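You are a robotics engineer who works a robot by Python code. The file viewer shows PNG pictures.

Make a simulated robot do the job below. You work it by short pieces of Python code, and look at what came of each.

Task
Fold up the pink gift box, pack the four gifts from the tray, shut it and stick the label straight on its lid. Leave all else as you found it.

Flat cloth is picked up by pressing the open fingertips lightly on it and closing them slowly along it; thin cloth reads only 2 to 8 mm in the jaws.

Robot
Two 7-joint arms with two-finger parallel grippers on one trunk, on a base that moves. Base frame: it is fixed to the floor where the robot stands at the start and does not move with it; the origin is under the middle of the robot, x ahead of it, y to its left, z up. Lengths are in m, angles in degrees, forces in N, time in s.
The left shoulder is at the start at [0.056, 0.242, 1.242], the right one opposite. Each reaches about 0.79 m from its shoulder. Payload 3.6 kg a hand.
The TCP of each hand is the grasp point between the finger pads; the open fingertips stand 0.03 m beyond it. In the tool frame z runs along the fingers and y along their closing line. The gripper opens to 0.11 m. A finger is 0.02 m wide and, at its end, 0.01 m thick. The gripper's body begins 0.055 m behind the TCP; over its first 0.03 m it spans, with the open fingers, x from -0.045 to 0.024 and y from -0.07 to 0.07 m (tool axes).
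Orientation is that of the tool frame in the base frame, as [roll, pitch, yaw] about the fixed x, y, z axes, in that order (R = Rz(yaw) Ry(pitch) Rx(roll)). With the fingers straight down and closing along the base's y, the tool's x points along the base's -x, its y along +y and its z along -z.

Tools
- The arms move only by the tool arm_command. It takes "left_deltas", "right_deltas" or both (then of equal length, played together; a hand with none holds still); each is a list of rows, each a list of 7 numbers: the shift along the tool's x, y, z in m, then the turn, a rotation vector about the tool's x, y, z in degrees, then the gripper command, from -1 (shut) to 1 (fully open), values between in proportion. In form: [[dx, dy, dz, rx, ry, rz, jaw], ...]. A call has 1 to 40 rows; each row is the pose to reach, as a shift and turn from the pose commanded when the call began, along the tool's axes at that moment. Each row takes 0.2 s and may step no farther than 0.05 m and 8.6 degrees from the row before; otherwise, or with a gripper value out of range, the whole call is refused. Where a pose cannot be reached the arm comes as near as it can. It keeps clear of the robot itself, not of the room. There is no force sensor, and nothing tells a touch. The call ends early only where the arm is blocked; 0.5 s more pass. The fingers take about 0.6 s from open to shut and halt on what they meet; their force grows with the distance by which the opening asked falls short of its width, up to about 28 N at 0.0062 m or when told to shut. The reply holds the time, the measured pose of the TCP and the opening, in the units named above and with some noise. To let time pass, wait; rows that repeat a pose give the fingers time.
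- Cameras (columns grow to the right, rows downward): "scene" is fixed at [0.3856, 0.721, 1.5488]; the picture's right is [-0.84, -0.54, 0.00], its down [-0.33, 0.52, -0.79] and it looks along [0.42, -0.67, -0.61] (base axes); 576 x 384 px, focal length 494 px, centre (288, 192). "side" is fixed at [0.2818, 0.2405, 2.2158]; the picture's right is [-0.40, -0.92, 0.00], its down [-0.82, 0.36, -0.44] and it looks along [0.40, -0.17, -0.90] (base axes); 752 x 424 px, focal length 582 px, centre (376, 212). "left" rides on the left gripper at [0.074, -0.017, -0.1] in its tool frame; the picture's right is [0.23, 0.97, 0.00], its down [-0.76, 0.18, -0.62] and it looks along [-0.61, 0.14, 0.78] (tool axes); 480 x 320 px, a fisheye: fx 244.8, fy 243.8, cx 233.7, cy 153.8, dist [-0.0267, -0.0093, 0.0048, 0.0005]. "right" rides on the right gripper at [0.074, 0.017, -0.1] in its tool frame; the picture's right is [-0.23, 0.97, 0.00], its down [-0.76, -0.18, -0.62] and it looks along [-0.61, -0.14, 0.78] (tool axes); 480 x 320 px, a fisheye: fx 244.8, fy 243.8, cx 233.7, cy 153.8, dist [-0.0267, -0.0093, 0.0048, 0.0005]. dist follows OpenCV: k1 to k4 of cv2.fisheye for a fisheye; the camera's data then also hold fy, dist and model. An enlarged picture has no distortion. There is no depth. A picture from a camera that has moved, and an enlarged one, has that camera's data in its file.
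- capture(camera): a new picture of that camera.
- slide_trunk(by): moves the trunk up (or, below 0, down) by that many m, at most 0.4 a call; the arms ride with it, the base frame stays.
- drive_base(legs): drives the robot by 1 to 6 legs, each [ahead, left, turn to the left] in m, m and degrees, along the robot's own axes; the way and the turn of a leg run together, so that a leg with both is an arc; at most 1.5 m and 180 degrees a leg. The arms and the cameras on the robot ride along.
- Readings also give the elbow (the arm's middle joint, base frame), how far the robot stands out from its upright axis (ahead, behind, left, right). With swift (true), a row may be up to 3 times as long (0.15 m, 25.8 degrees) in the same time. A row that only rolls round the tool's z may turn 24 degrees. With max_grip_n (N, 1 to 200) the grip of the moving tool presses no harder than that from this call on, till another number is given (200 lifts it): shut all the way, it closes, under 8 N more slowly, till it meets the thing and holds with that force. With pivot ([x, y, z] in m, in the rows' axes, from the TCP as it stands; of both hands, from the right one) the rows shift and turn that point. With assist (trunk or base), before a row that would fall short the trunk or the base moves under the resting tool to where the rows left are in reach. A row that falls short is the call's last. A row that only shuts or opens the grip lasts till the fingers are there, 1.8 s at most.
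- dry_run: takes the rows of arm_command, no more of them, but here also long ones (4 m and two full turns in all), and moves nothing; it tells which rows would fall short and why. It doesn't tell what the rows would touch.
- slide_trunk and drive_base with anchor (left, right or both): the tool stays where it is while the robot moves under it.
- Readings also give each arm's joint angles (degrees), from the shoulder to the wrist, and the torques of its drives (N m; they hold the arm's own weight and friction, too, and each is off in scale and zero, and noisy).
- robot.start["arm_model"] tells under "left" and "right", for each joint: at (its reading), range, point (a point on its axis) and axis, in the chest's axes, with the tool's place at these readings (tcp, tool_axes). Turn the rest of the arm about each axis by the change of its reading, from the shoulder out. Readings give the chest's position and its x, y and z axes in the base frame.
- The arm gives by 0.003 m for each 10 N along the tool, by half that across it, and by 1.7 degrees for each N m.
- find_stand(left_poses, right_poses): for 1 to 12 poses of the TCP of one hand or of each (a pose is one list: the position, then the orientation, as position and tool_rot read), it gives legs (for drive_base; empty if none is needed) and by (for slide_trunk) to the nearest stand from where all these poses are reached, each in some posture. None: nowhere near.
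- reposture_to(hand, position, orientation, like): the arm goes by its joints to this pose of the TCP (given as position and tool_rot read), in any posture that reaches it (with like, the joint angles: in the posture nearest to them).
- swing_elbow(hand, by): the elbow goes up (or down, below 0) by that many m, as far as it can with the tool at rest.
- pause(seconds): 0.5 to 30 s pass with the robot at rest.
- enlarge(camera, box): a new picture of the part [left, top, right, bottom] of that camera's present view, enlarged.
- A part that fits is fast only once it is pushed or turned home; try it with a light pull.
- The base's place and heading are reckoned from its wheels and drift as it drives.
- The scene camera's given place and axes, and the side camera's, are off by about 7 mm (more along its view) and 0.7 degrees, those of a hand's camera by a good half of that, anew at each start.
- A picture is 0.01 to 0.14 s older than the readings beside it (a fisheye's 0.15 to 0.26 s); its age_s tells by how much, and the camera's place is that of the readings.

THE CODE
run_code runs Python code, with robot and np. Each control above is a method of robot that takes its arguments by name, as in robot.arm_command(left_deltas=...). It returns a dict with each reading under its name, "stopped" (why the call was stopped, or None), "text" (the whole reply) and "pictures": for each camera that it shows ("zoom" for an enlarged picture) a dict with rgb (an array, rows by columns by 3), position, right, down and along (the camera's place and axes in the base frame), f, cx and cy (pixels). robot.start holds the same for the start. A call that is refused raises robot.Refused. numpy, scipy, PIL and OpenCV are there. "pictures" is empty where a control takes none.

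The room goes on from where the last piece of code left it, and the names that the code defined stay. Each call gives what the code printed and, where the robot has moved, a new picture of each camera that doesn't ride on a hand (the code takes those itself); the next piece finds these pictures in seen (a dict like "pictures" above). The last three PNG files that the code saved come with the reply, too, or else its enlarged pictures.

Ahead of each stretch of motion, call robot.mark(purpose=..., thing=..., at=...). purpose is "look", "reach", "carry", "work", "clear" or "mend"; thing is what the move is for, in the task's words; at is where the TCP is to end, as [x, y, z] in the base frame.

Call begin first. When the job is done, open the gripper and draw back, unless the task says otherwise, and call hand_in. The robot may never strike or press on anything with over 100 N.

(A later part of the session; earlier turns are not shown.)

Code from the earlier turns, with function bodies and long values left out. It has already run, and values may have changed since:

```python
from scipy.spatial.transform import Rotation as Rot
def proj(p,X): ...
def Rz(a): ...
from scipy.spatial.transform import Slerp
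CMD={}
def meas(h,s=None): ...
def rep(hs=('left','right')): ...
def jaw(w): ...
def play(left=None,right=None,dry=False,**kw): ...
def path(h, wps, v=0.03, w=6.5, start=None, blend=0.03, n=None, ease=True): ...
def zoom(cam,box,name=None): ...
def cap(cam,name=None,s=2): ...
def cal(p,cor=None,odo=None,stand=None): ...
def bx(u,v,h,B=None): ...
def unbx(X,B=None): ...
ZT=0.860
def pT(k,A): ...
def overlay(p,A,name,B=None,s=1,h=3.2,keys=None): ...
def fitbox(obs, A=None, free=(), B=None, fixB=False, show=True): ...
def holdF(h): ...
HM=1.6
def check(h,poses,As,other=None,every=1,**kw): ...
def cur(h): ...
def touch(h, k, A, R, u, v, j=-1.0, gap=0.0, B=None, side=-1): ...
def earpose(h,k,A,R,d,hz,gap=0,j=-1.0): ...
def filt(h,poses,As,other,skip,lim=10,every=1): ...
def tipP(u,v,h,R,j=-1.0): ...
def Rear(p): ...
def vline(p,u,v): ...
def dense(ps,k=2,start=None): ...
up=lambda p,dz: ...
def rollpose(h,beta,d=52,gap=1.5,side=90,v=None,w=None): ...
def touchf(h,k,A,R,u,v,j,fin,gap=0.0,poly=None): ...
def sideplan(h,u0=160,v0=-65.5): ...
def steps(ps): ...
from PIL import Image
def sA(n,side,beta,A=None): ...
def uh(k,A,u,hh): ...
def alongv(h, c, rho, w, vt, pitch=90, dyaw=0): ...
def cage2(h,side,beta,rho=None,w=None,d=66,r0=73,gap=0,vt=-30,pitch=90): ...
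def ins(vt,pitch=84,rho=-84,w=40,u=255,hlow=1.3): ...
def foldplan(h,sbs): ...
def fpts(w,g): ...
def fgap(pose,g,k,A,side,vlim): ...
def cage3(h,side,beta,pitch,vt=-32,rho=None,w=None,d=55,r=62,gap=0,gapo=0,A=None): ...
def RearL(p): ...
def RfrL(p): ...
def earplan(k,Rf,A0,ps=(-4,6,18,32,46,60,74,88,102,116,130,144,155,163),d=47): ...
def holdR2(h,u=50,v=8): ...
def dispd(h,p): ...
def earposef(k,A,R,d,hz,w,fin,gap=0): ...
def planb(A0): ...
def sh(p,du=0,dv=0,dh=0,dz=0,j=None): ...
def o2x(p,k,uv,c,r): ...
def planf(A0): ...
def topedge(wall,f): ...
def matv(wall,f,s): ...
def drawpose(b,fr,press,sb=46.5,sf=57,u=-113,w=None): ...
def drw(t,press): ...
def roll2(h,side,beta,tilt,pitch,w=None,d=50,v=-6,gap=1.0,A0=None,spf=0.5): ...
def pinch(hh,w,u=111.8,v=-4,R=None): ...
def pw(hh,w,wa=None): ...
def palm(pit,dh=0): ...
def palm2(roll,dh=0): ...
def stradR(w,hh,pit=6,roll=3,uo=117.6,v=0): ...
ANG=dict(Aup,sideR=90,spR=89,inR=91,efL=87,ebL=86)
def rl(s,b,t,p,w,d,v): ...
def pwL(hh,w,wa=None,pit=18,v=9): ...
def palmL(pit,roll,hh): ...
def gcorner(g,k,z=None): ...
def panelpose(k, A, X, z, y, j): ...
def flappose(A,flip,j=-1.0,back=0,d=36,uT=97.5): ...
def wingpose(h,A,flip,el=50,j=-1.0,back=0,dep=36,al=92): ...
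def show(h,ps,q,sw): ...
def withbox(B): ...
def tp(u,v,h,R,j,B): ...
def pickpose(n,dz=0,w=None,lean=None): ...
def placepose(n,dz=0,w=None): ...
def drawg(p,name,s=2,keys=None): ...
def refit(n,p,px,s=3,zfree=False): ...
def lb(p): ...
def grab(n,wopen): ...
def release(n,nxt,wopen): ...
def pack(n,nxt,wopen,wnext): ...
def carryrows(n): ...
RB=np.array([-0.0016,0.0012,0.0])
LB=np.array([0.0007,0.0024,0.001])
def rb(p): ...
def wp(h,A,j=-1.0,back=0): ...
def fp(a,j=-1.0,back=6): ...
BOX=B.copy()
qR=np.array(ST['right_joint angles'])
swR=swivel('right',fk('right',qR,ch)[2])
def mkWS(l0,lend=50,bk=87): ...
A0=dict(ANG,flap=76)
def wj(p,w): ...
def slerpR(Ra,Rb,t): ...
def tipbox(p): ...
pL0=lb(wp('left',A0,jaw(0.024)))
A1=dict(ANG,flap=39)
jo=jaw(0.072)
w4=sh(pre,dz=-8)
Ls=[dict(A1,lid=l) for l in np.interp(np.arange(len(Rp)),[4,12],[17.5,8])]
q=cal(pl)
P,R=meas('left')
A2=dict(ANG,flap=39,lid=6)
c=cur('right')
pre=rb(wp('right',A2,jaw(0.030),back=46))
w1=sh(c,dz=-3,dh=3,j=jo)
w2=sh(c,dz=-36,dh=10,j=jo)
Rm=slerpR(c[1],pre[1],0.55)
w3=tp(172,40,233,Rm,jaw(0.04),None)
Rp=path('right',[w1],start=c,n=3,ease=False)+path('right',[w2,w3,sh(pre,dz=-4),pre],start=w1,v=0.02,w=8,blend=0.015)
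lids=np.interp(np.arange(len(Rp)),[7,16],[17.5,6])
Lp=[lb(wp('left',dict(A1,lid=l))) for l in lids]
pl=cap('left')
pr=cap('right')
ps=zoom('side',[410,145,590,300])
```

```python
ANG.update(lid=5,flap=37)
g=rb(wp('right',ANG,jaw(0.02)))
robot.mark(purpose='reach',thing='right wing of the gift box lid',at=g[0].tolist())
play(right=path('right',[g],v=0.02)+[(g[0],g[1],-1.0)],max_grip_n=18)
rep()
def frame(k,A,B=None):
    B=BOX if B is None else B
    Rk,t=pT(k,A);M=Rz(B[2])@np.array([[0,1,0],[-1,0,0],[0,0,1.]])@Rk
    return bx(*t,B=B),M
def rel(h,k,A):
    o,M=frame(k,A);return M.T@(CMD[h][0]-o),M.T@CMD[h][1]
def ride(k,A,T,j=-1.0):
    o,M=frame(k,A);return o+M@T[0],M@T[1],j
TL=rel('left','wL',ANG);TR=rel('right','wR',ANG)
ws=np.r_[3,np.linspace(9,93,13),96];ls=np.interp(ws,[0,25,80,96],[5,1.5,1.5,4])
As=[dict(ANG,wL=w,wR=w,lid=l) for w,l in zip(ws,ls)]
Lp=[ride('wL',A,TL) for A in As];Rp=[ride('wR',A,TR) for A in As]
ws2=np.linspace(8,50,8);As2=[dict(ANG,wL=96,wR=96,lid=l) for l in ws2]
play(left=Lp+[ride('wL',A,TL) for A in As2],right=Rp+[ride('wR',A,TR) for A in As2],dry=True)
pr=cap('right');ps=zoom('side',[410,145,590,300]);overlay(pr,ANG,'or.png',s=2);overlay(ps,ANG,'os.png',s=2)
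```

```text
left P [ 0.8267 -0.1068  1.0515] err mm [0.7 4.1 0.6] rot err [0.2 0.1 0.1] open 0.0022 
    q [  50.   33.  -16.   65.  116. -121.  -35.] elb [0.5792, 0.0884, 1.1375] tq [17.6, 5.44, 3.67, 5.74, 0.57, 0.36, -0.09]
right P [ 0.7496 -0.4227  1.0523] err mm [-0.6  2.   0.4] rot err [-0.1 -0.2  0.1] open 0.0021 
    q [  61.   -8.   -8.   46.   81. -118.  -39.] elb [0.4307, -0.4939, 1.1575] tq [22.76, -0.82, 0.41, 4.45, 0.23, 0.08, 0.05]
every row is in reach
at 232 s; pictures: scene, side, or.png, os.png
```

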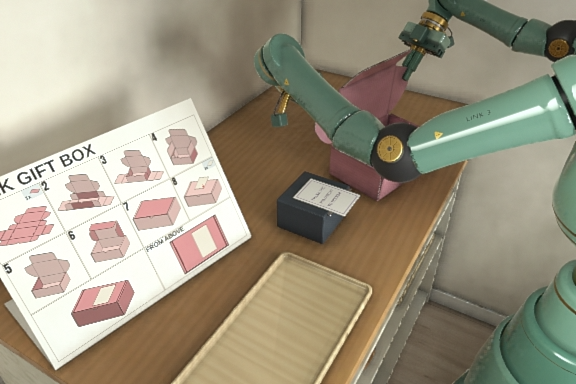

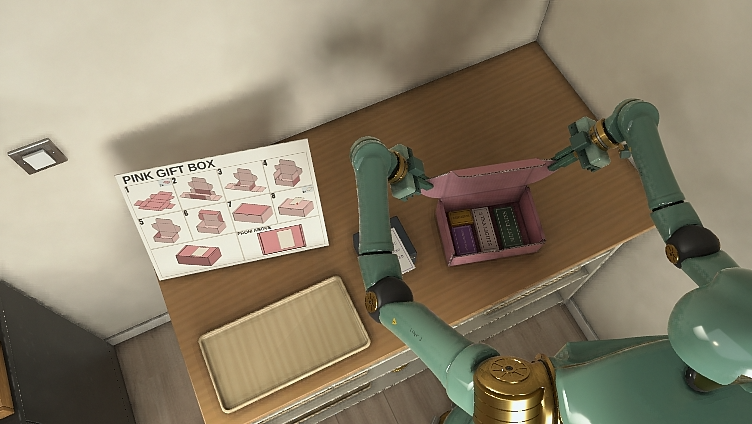

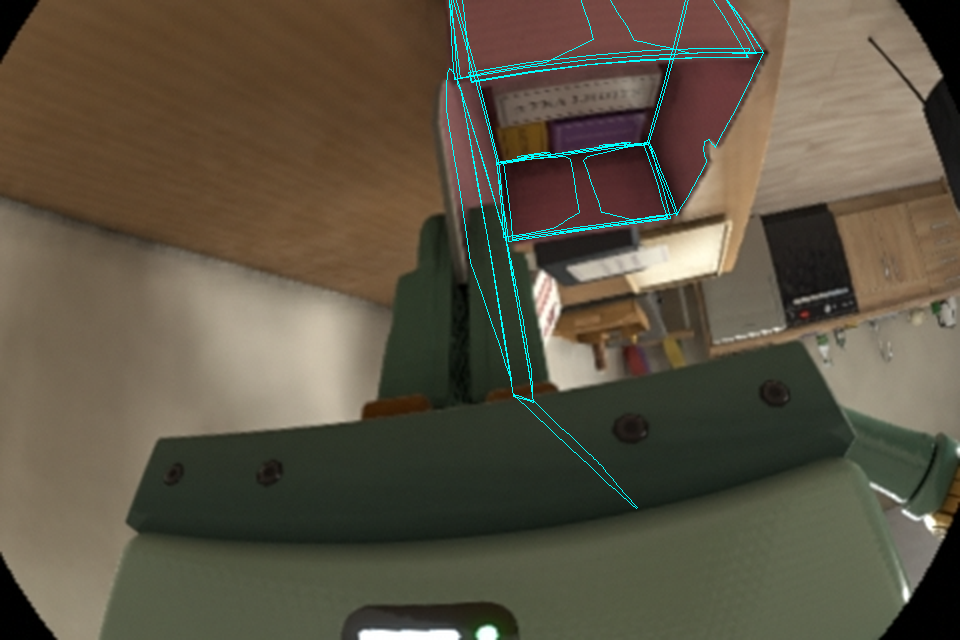

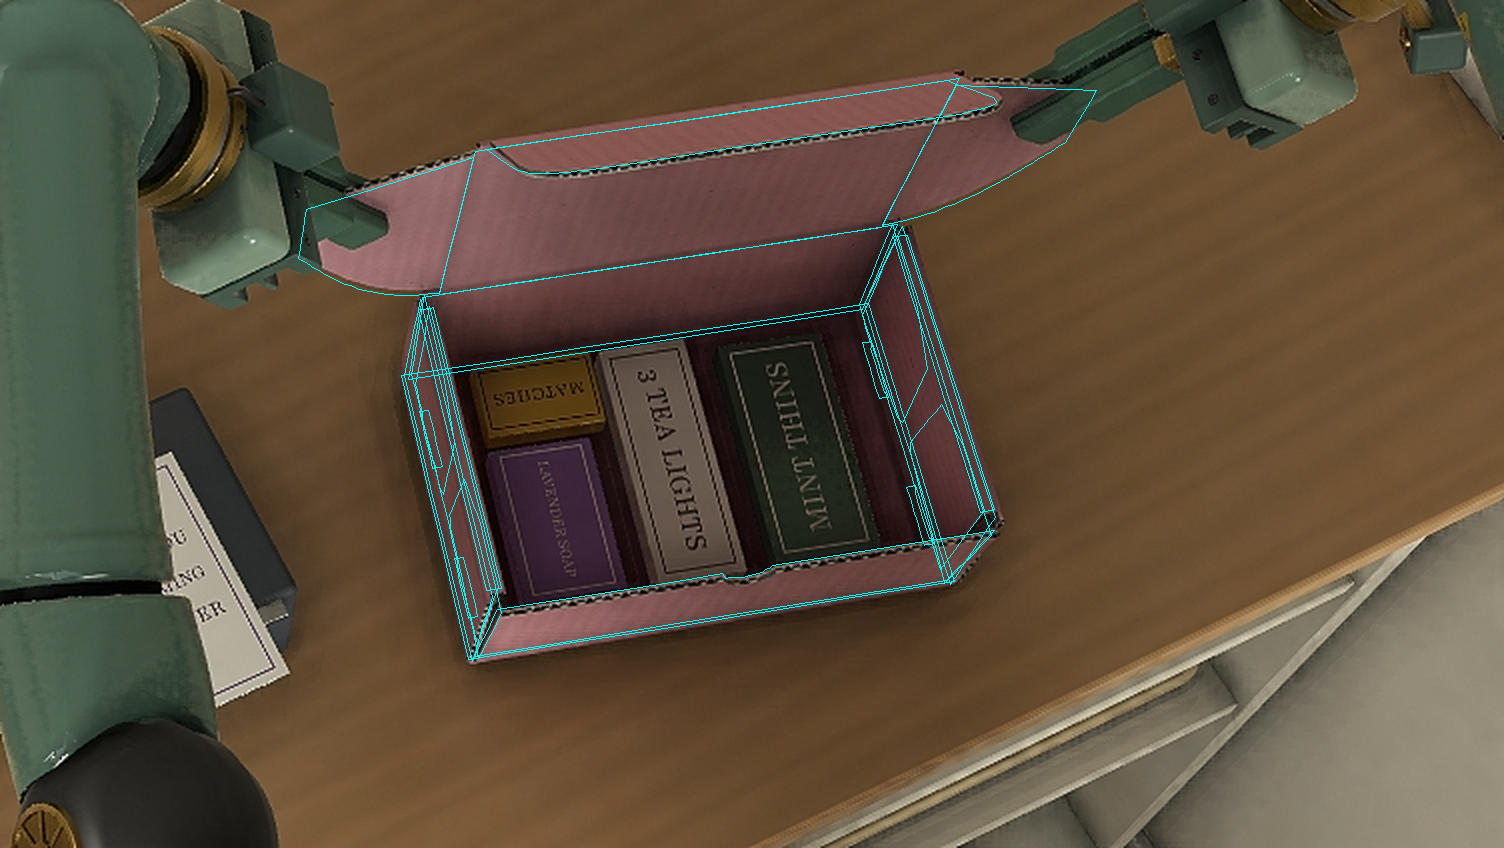

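```python
def relm(h,k,A):
    o,M=frame(k,A);P,R=meas(h);return M.T@(P-o),M.T@CMD[h][1]
bL0=meas('left')[0]-CMD['left'][0];bR0=meas('right')[0]-CMD['right'][0]
TL=relm('left','wL',ANG);TR=relm('right','wR',ANG)
def deb(p,b): return p[0]-b,p[1],p[2]
Lp=[deb(ride('wL',A,TL),bL0+(LB-bL0)*min(1,i/6)) for i,A in enumerate(As)]
Rp=[deb(ride('wR',A,TR),bR0+(RB-bR0)*min(1,i/6)) for i,A in enumerate(As)]
robot.mark(purpose='work',thing='wings of the gift box lid',at=Rp[-1][0].tolist())
play(left=Lp,right=Rp,max_grip_n=18)
rep();ANG.update(As[-1])
pl=cap('left');pr=cap('right');ps=zoom('side',[410,145,590,300]);overlay(pl,ANG,'ol.png',s=2);overlay(pr,ANG,'or.png',s=2);overlay(ps,ANG,'os.png',s=2)
```

```text
left P [ 0.7524 -0.1595  1.0512] err mm [-1.5  4.   1.6] rot err [-0.3 -0.3  0.1] open 0.0025 
    q [  26.   20.  -22.  118.   45. -121.   78.] elb [0.4846, 0.0467, 1.0389] tq [13.36, 1.59, 1.45, 5.38, -0.4, -0.05, -0.03]
right P [ 0.7097 -0.3468  1.0518] err mm [-1.8  0.7  0.5] rot err [0.2 0.1 0.2] open 0.0022 
    q [  38.  -14.  -40.   88.   23. -113.   76.] elb [0.3608, -0.4218, 1.0654] tq [15.51, -9.54, 1.37, 4.45, -0.25, -0.18, -0.03]
at 236 s; pictures: scene, side, ol.png, or.png, os.png
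```

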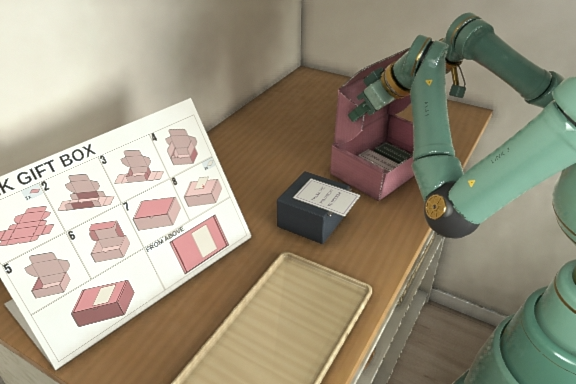

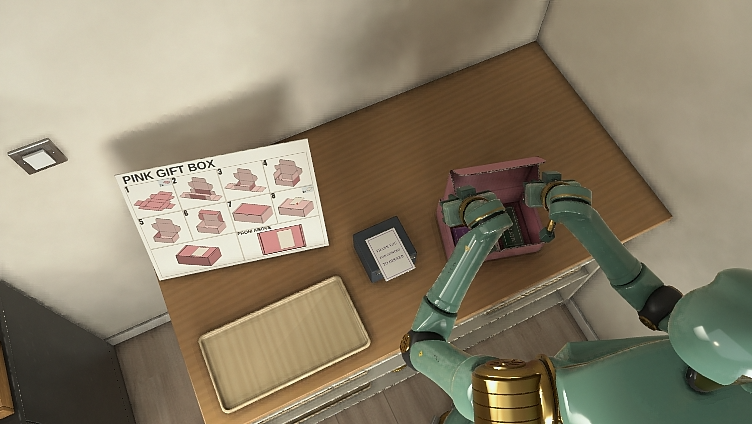

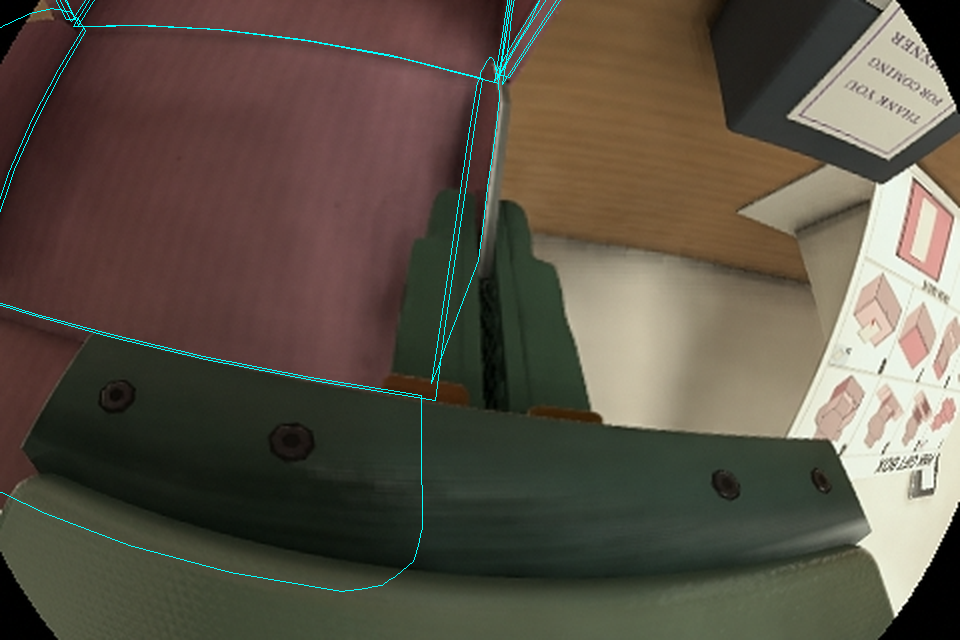

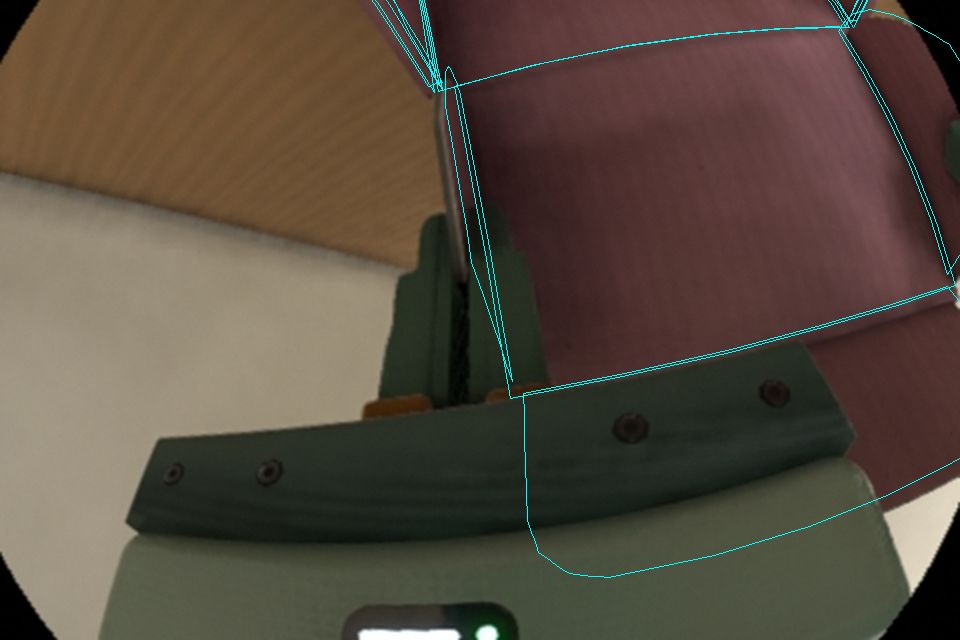

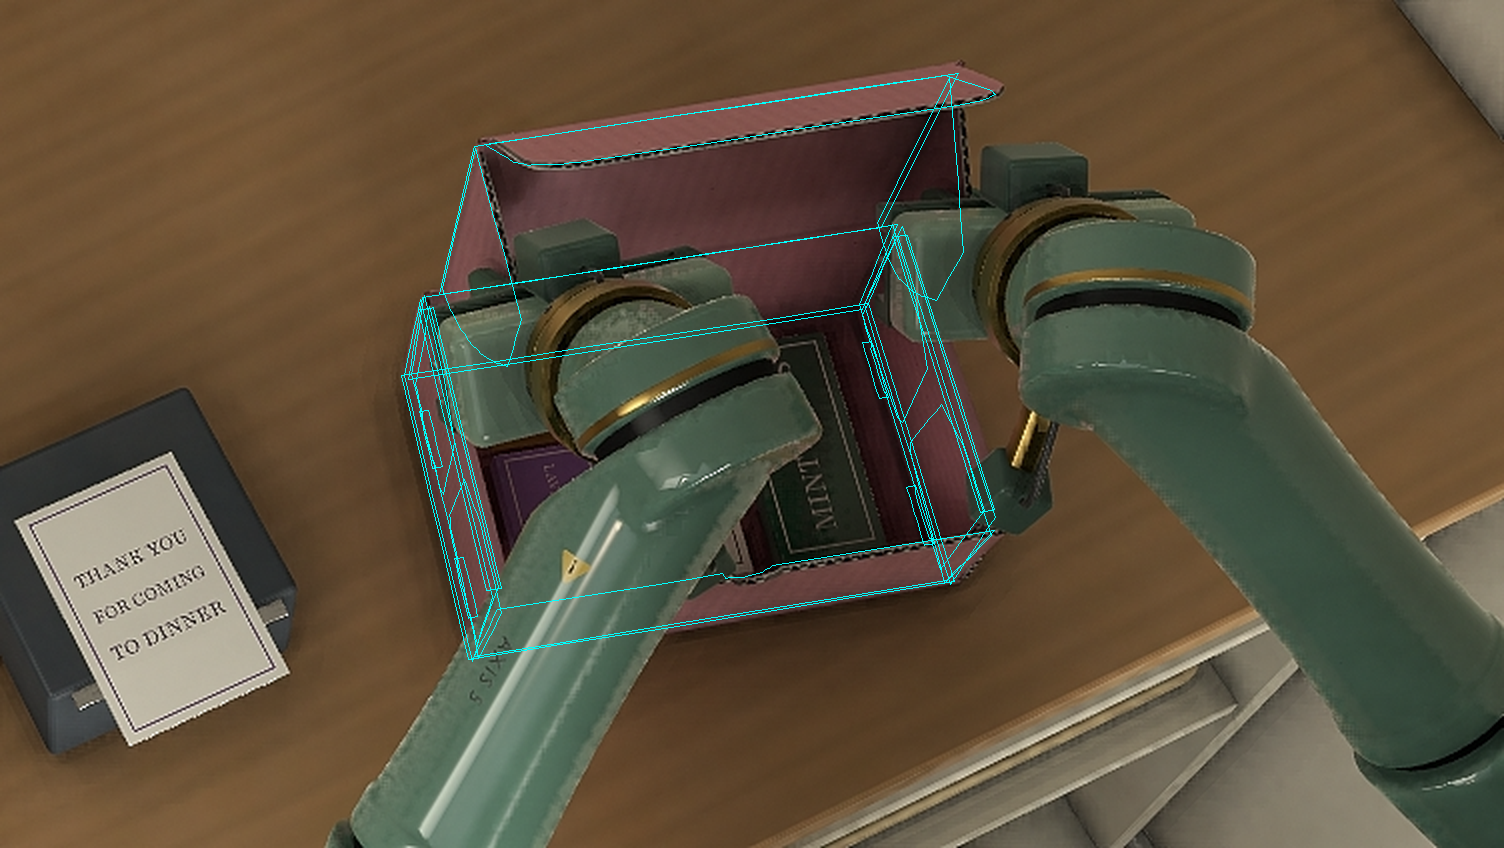

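```python
zl=zoom('left',[200,0,310,110],'zl.png');zr=zoom('right',[160,0,270,110],'zr.png')
overlay(zl,ANG,'ol.png',s=2,keys=['wL','spL','inL','back','lid']);overlay(zr,ANG,'or.png',s=2,keys=['wR','spR','inR','back','lid'])
zs=zoom('scene',[320,50,440,200],'zs.png');overlay(zs,ANG,'os.png',s=2,keys=['wL','spL','sideL','back','lid','front','flap'])
```

```text
at 236 s; pictures: or.png, zs.png, os.png
```

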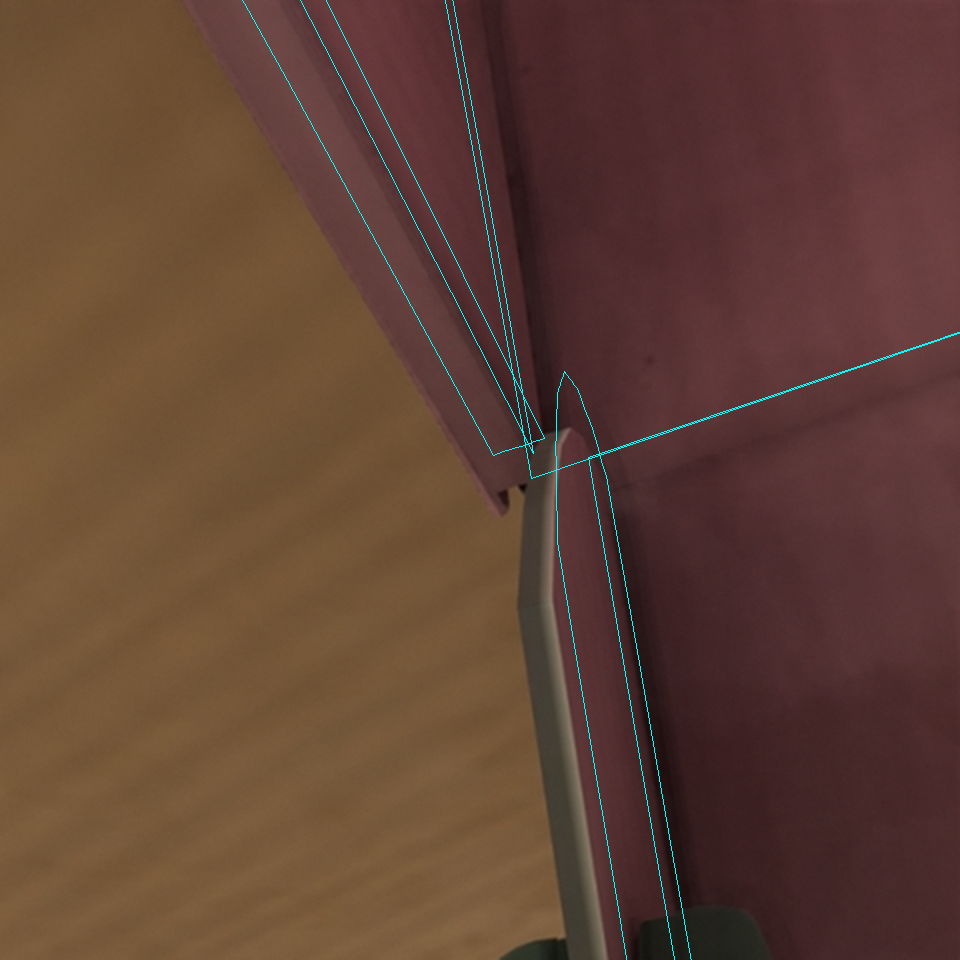

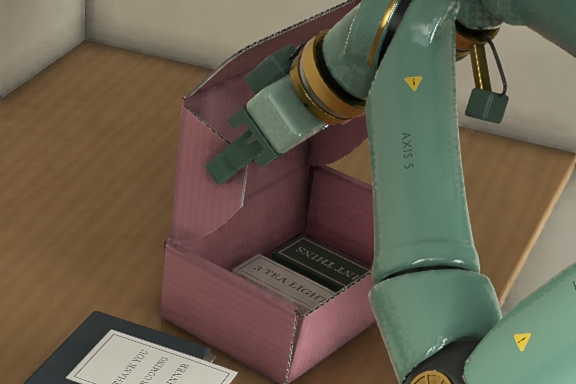

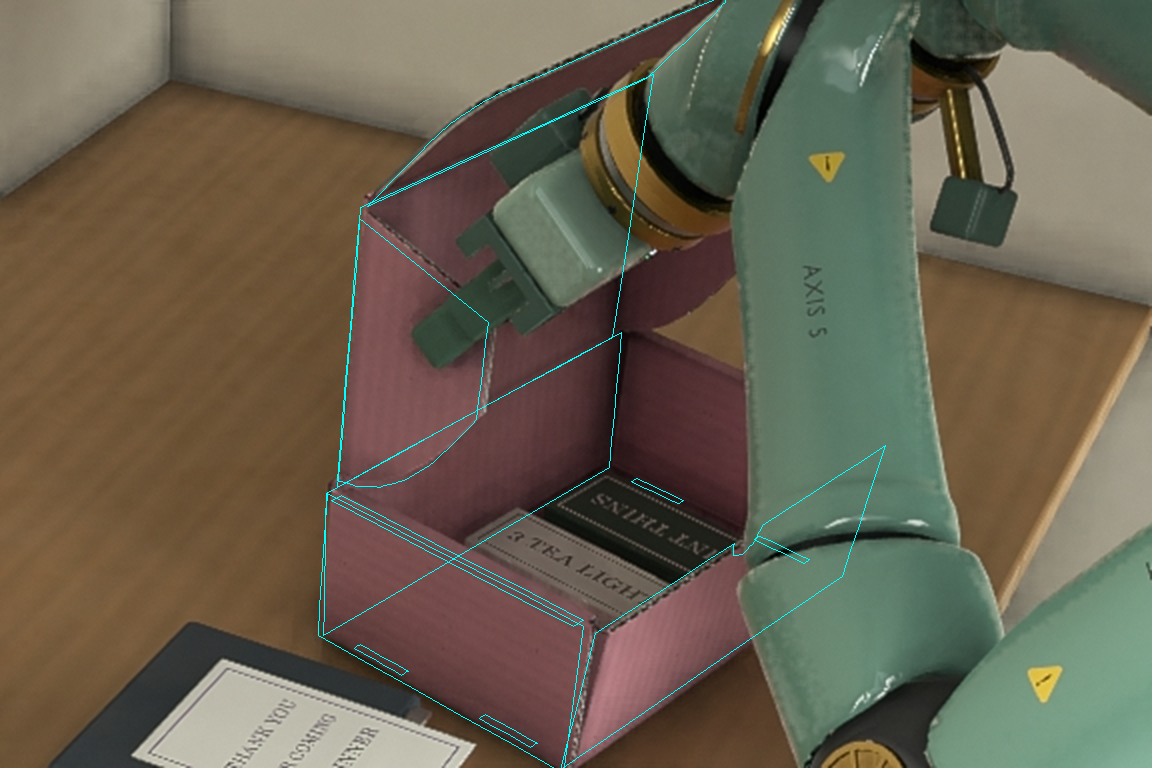

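```python
BOX=BOX+np.r_[(bx(1,1,0)-bx(0,0,0))[:2],0]
ANG.update(lid=3.5)
bL0=meas('left')[0]-CMD['left'][0];bR0=meas('right')[0]-CMD['right'][0]
TL=relm('left','wL',ANG);TR=relm('right','wR',ANG)
ls=np.r_[6,np.linspace(11,48,8),51];As=[dict(ANG,lid=l) for l in ls]
Lp=[deb(ride('wL',A,TL),bL0) for A in As];Rp=[deb(ride('wR',A,TR),bR0) for A in As]
filt('left',Lp,As,None,['wL'],lim=12);filt('right',Rp,As,None,['wR'],lim=12)
robot.mark(purpose='work',thing='lid of the gift box',at=Rp[-1][0].tolist())
play(left=Lp,right=Rp,max_grip_n=24)
rep();ANG.update(As[-1])
pl=cap('left');pr=cap('right');ps=zoom('side',[410,145,590,300]);zs=zoom('scene',[320,70,470,210]);overlay(zs,ANG,'ol.png',s=2);overlay(pr,ANG,'or.png',s=2);overlay(ps,ANG,'os.png',s=2)
```

```text
l 9 {'f+/spL': 10.6, 'f+/inL': 11.9, 'cam/table': 6.2}
left P [ 0.6918 -0.1452  0.9684] err mm [-2.5  3.1  4.3] rot err [ 0.1 -0.4 -0.1] open 0.0021 
    q [  2.  33. -44. 110. -50. -68. 117.] elb [0.3868, 0.146, 1.027] tq [5.72, 3.16, 1.15, 6.15, -0.42, -0.4, -0.05]
right P [ 0.6494 -0.3313  0.9676] err mm [-0.6  0.6 -1.6] rot err [0.3 0.3 0.3] open 0.0024 
    q [ 27.   5. -74.  86. -40. -82. 120.] elb [0.2767, -0.49, 1.0188] tq [10.52, -5.9, 2.9, 4.61, -0.87, -0.7, 0.0]
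at 238 s; pictures: scene, side, ol.png, or.png, os.png
```

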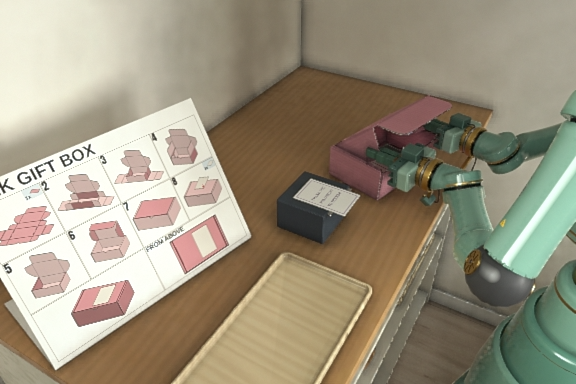

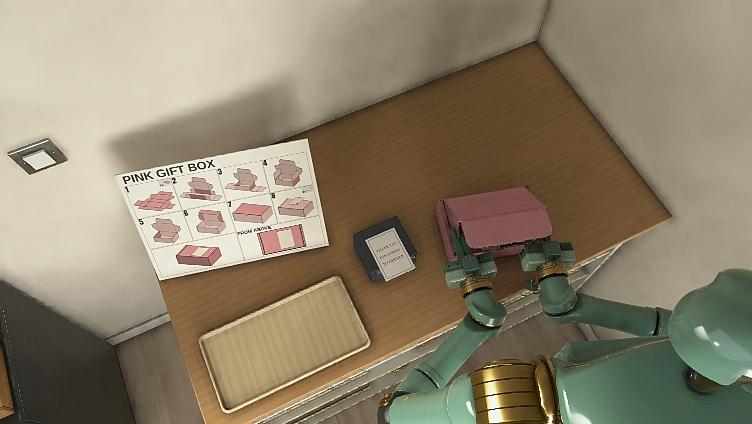

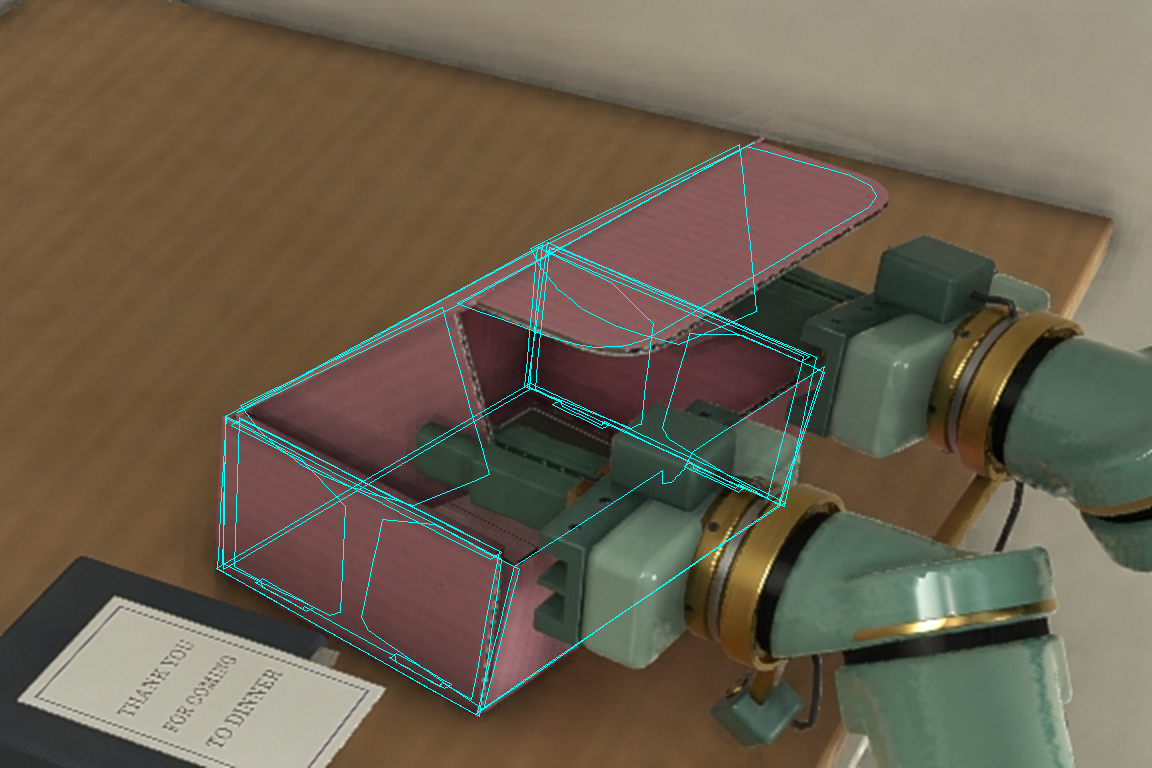

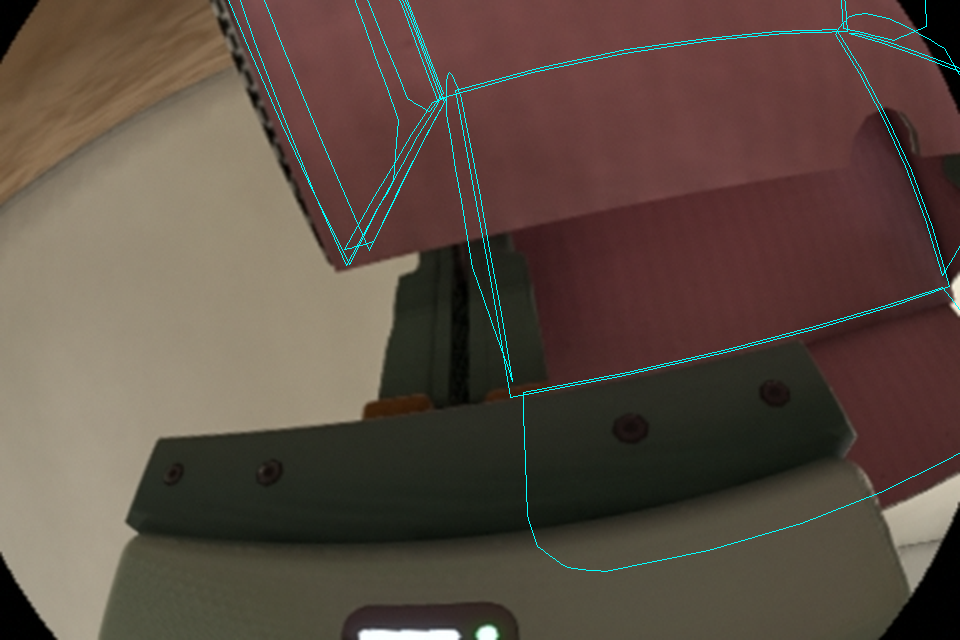

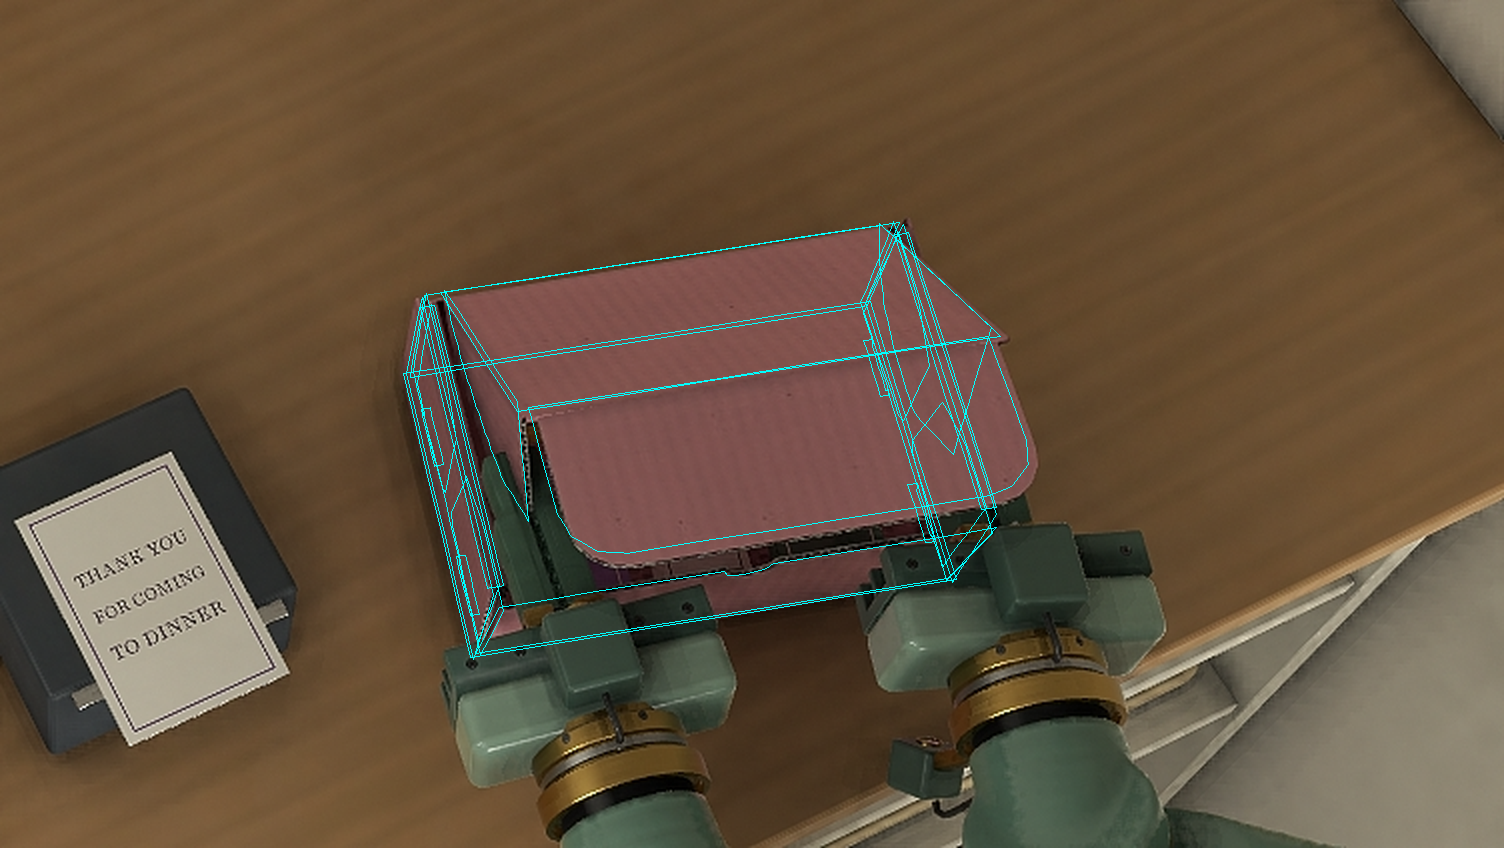

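```python
za=zoom('side',[450,175,570,265]);zb=zoom('scene',[325,88,460,205]);pl=cap('left')
def big(p,name,s=2): Image.fromarray(p['rgb']).resize((p['rgb'].shape[1]*s,p['rgb'].shape[0]*s),Image.LANCZOS).save(name)
za=zoom('side',[430,175,570,265])
big(za,'a.png');big(zb,'b.png');overlay(pl,ANG,'ol.png',s=2);print(HM,za['rgb'].shape,zb['rgb'].shape)
```

```text
1.6 (424, 752, 3) (384, 576, 3)
at 238 s; pictures: a.png, b.png, ol.png
```

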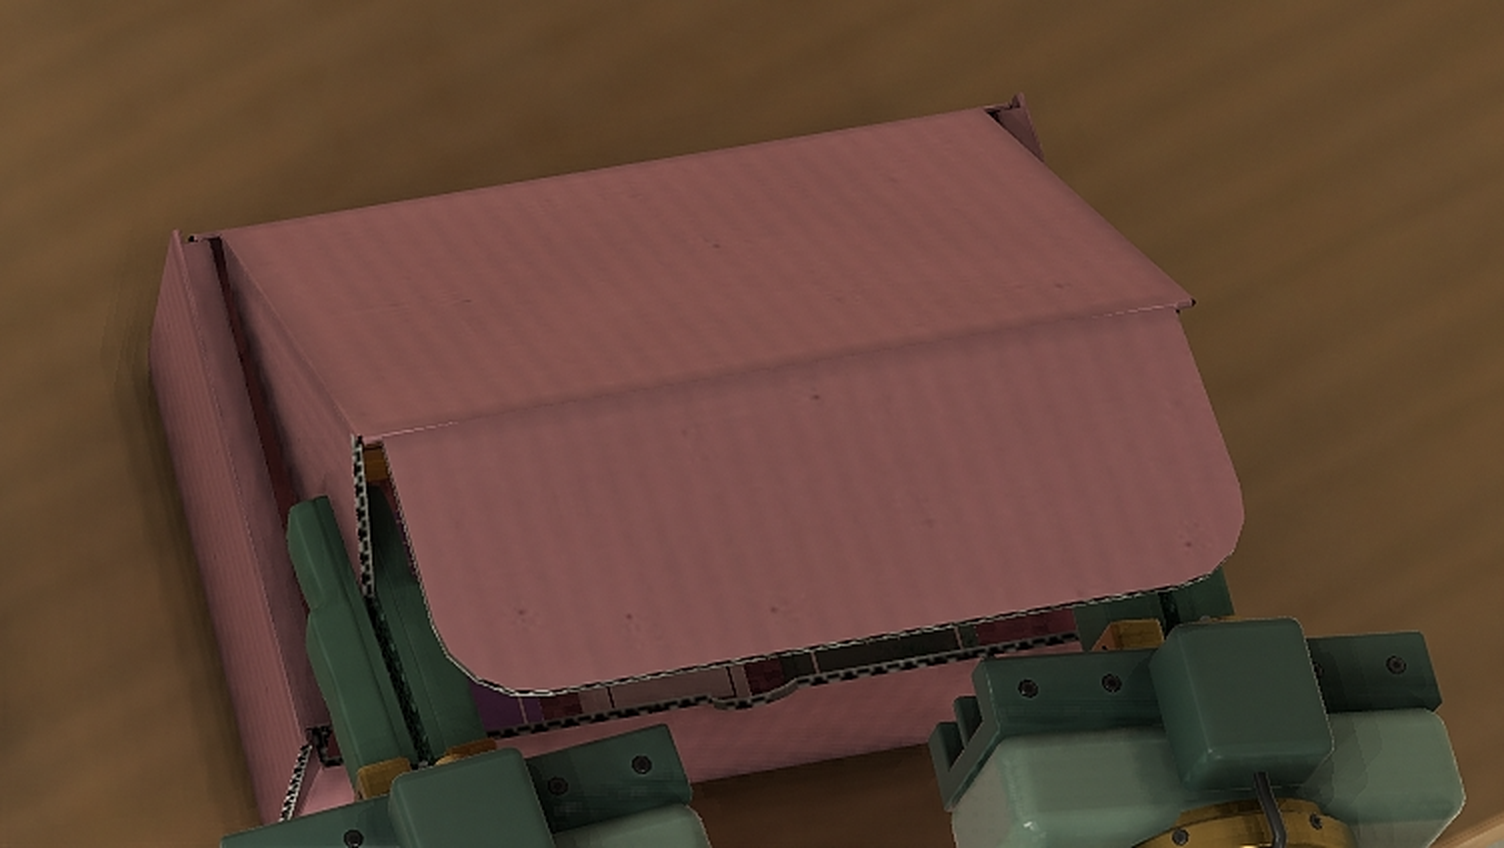

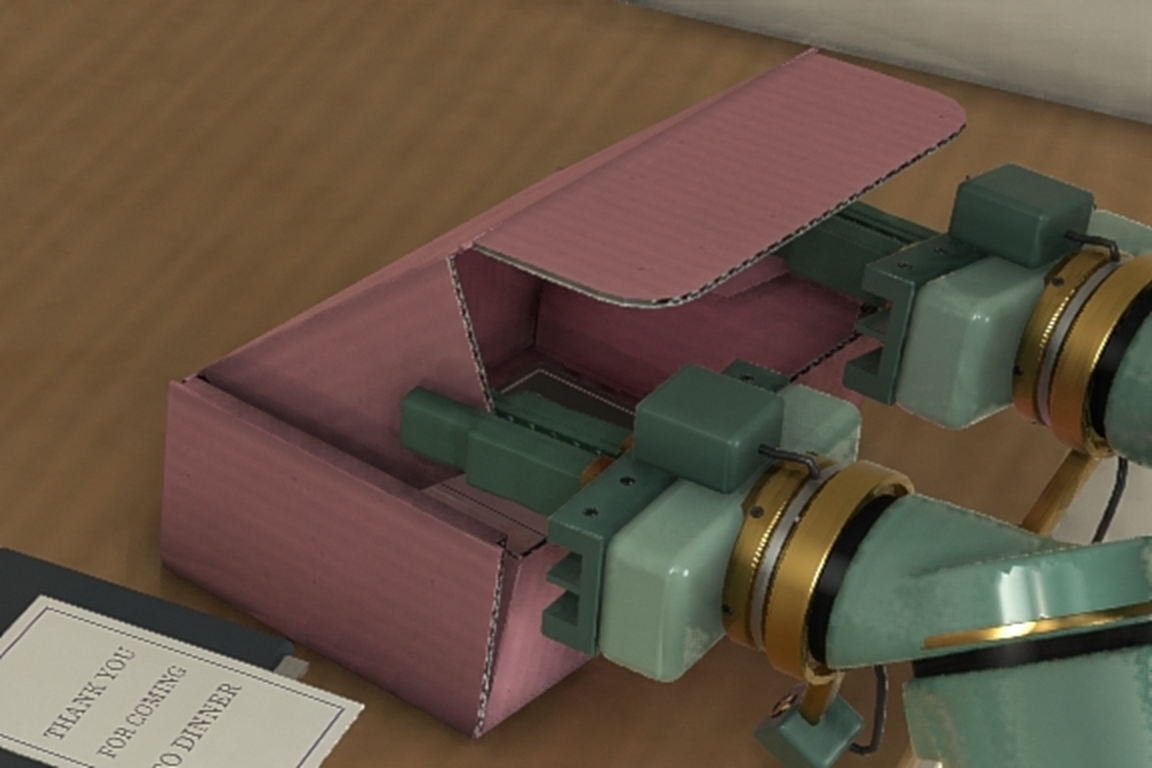

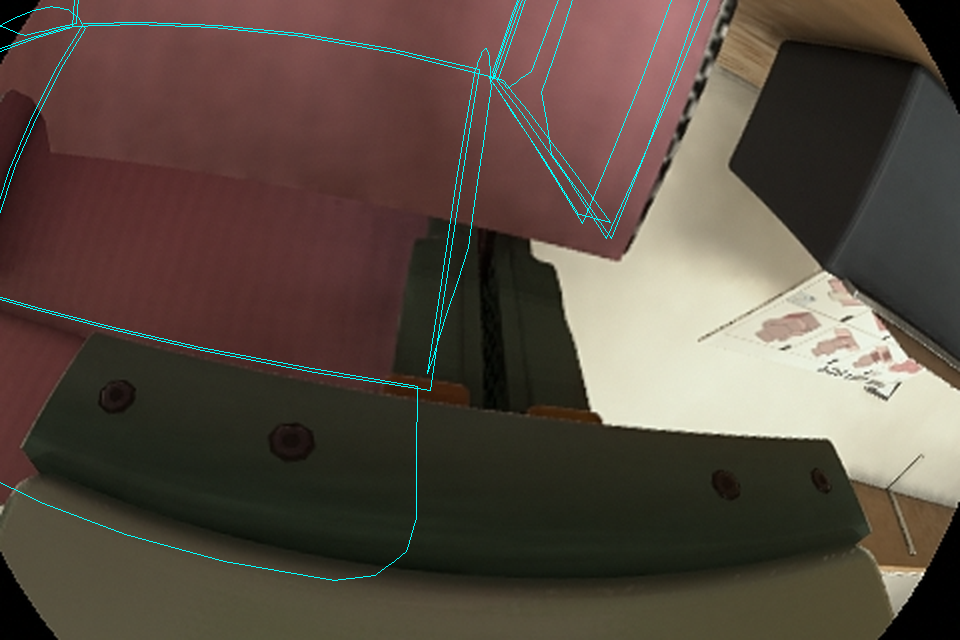

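```python
obs=[o2x(za,'lid',(-103,288,0),357,436),o2x(za,'lid',(103,288,0),1195,300),o2x(za,'flap',(-97.5,288,0),385,437),o2x(za,'flap',(97.5,288,0),1179,309),
o2x(za,'flap',(-75,360,0),545,690),o2x(za,'flap',(75,360,0),1185,579),o2x(za,'lid',(-102.4,149,0),222,234),o2x(za,'lid',(102.4,149,0),984,108),
o2x(za,'sideL',(-191.6,72.5,0),177,231),o2x(za,'sideR',(191.6,72.5,0),1021,95),o2x(za,'sideL',(-191.6,-72.5,0),308,737),o2x(za,'front',(-11,-149,1.6),708,699),o2x(za,'front',(11,-149,1.6),797,683),
o2x(zb,'lid',(-103,288,0),468,243),o2x(zb,'lid',(103,288,0),812,48),o2x(zb,'flap',(-75,360,0),680,298),o2x(zb,'flap',(75,360,0),962,126),
o2x(zb,'sideL',(-191.6,72.5,0),171,382),o2x(zb,'sideL',(-113.1,72.5,0),162,562),o2x(zb,'sideL',(-113.1,-72.5,0),476,738),o2x(zb,'sideL',(-191.6,-72.5,0),503,545)]
B1,A1=fitbox(obs,ANG,free=('back','lid','flap','front'))
print(BOX,unbx(np.r_[B1[:2],ZT]))
overlay(za,A1,'a.png',B=B1,s=2,h=0,keys=['lid','flap','front','sideL','sideR','wL']);overlay(zb,A1,'b.png',B=B1,s=2,h=0,keys=['lid','flap','front','sideL','wL'])
for h in('left','right'): P,R=meas(h);print(h,unbx(P+R@[0,0,.03],B1))
```

```text
box [  0.7203  -0.2518 -13.7401] {'back': 92.0, 'lid': 46.0, 'flap': 38.1, 'front': 85.1} res [ 0.5  0.2  0.5 -0.2 -0.5 -0.2 -0.7 -0.9  2.2  0.  -1.   1.3  0.5 -0.7  0.   0.1 -0.4 -0.1  1.6 -0.5 -0.9  1.2  1.4 -0.4  0.4  0.  -3.1  1.5  2.  -0.8  7.6
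 -4.  -0.5  0.6 -0.2  0.2 -1.1  1.  -0.3  0.6 -0.4  2.2]
[  0.7197  -0.2498 -14.2692] [1.8179 1.1369 0.    ]
left [-98.8502 -23.1295 107.1881]
right [ 96.1771 -20.1335 106.0228]
at 238 s; pictures: a.png, b.png
```

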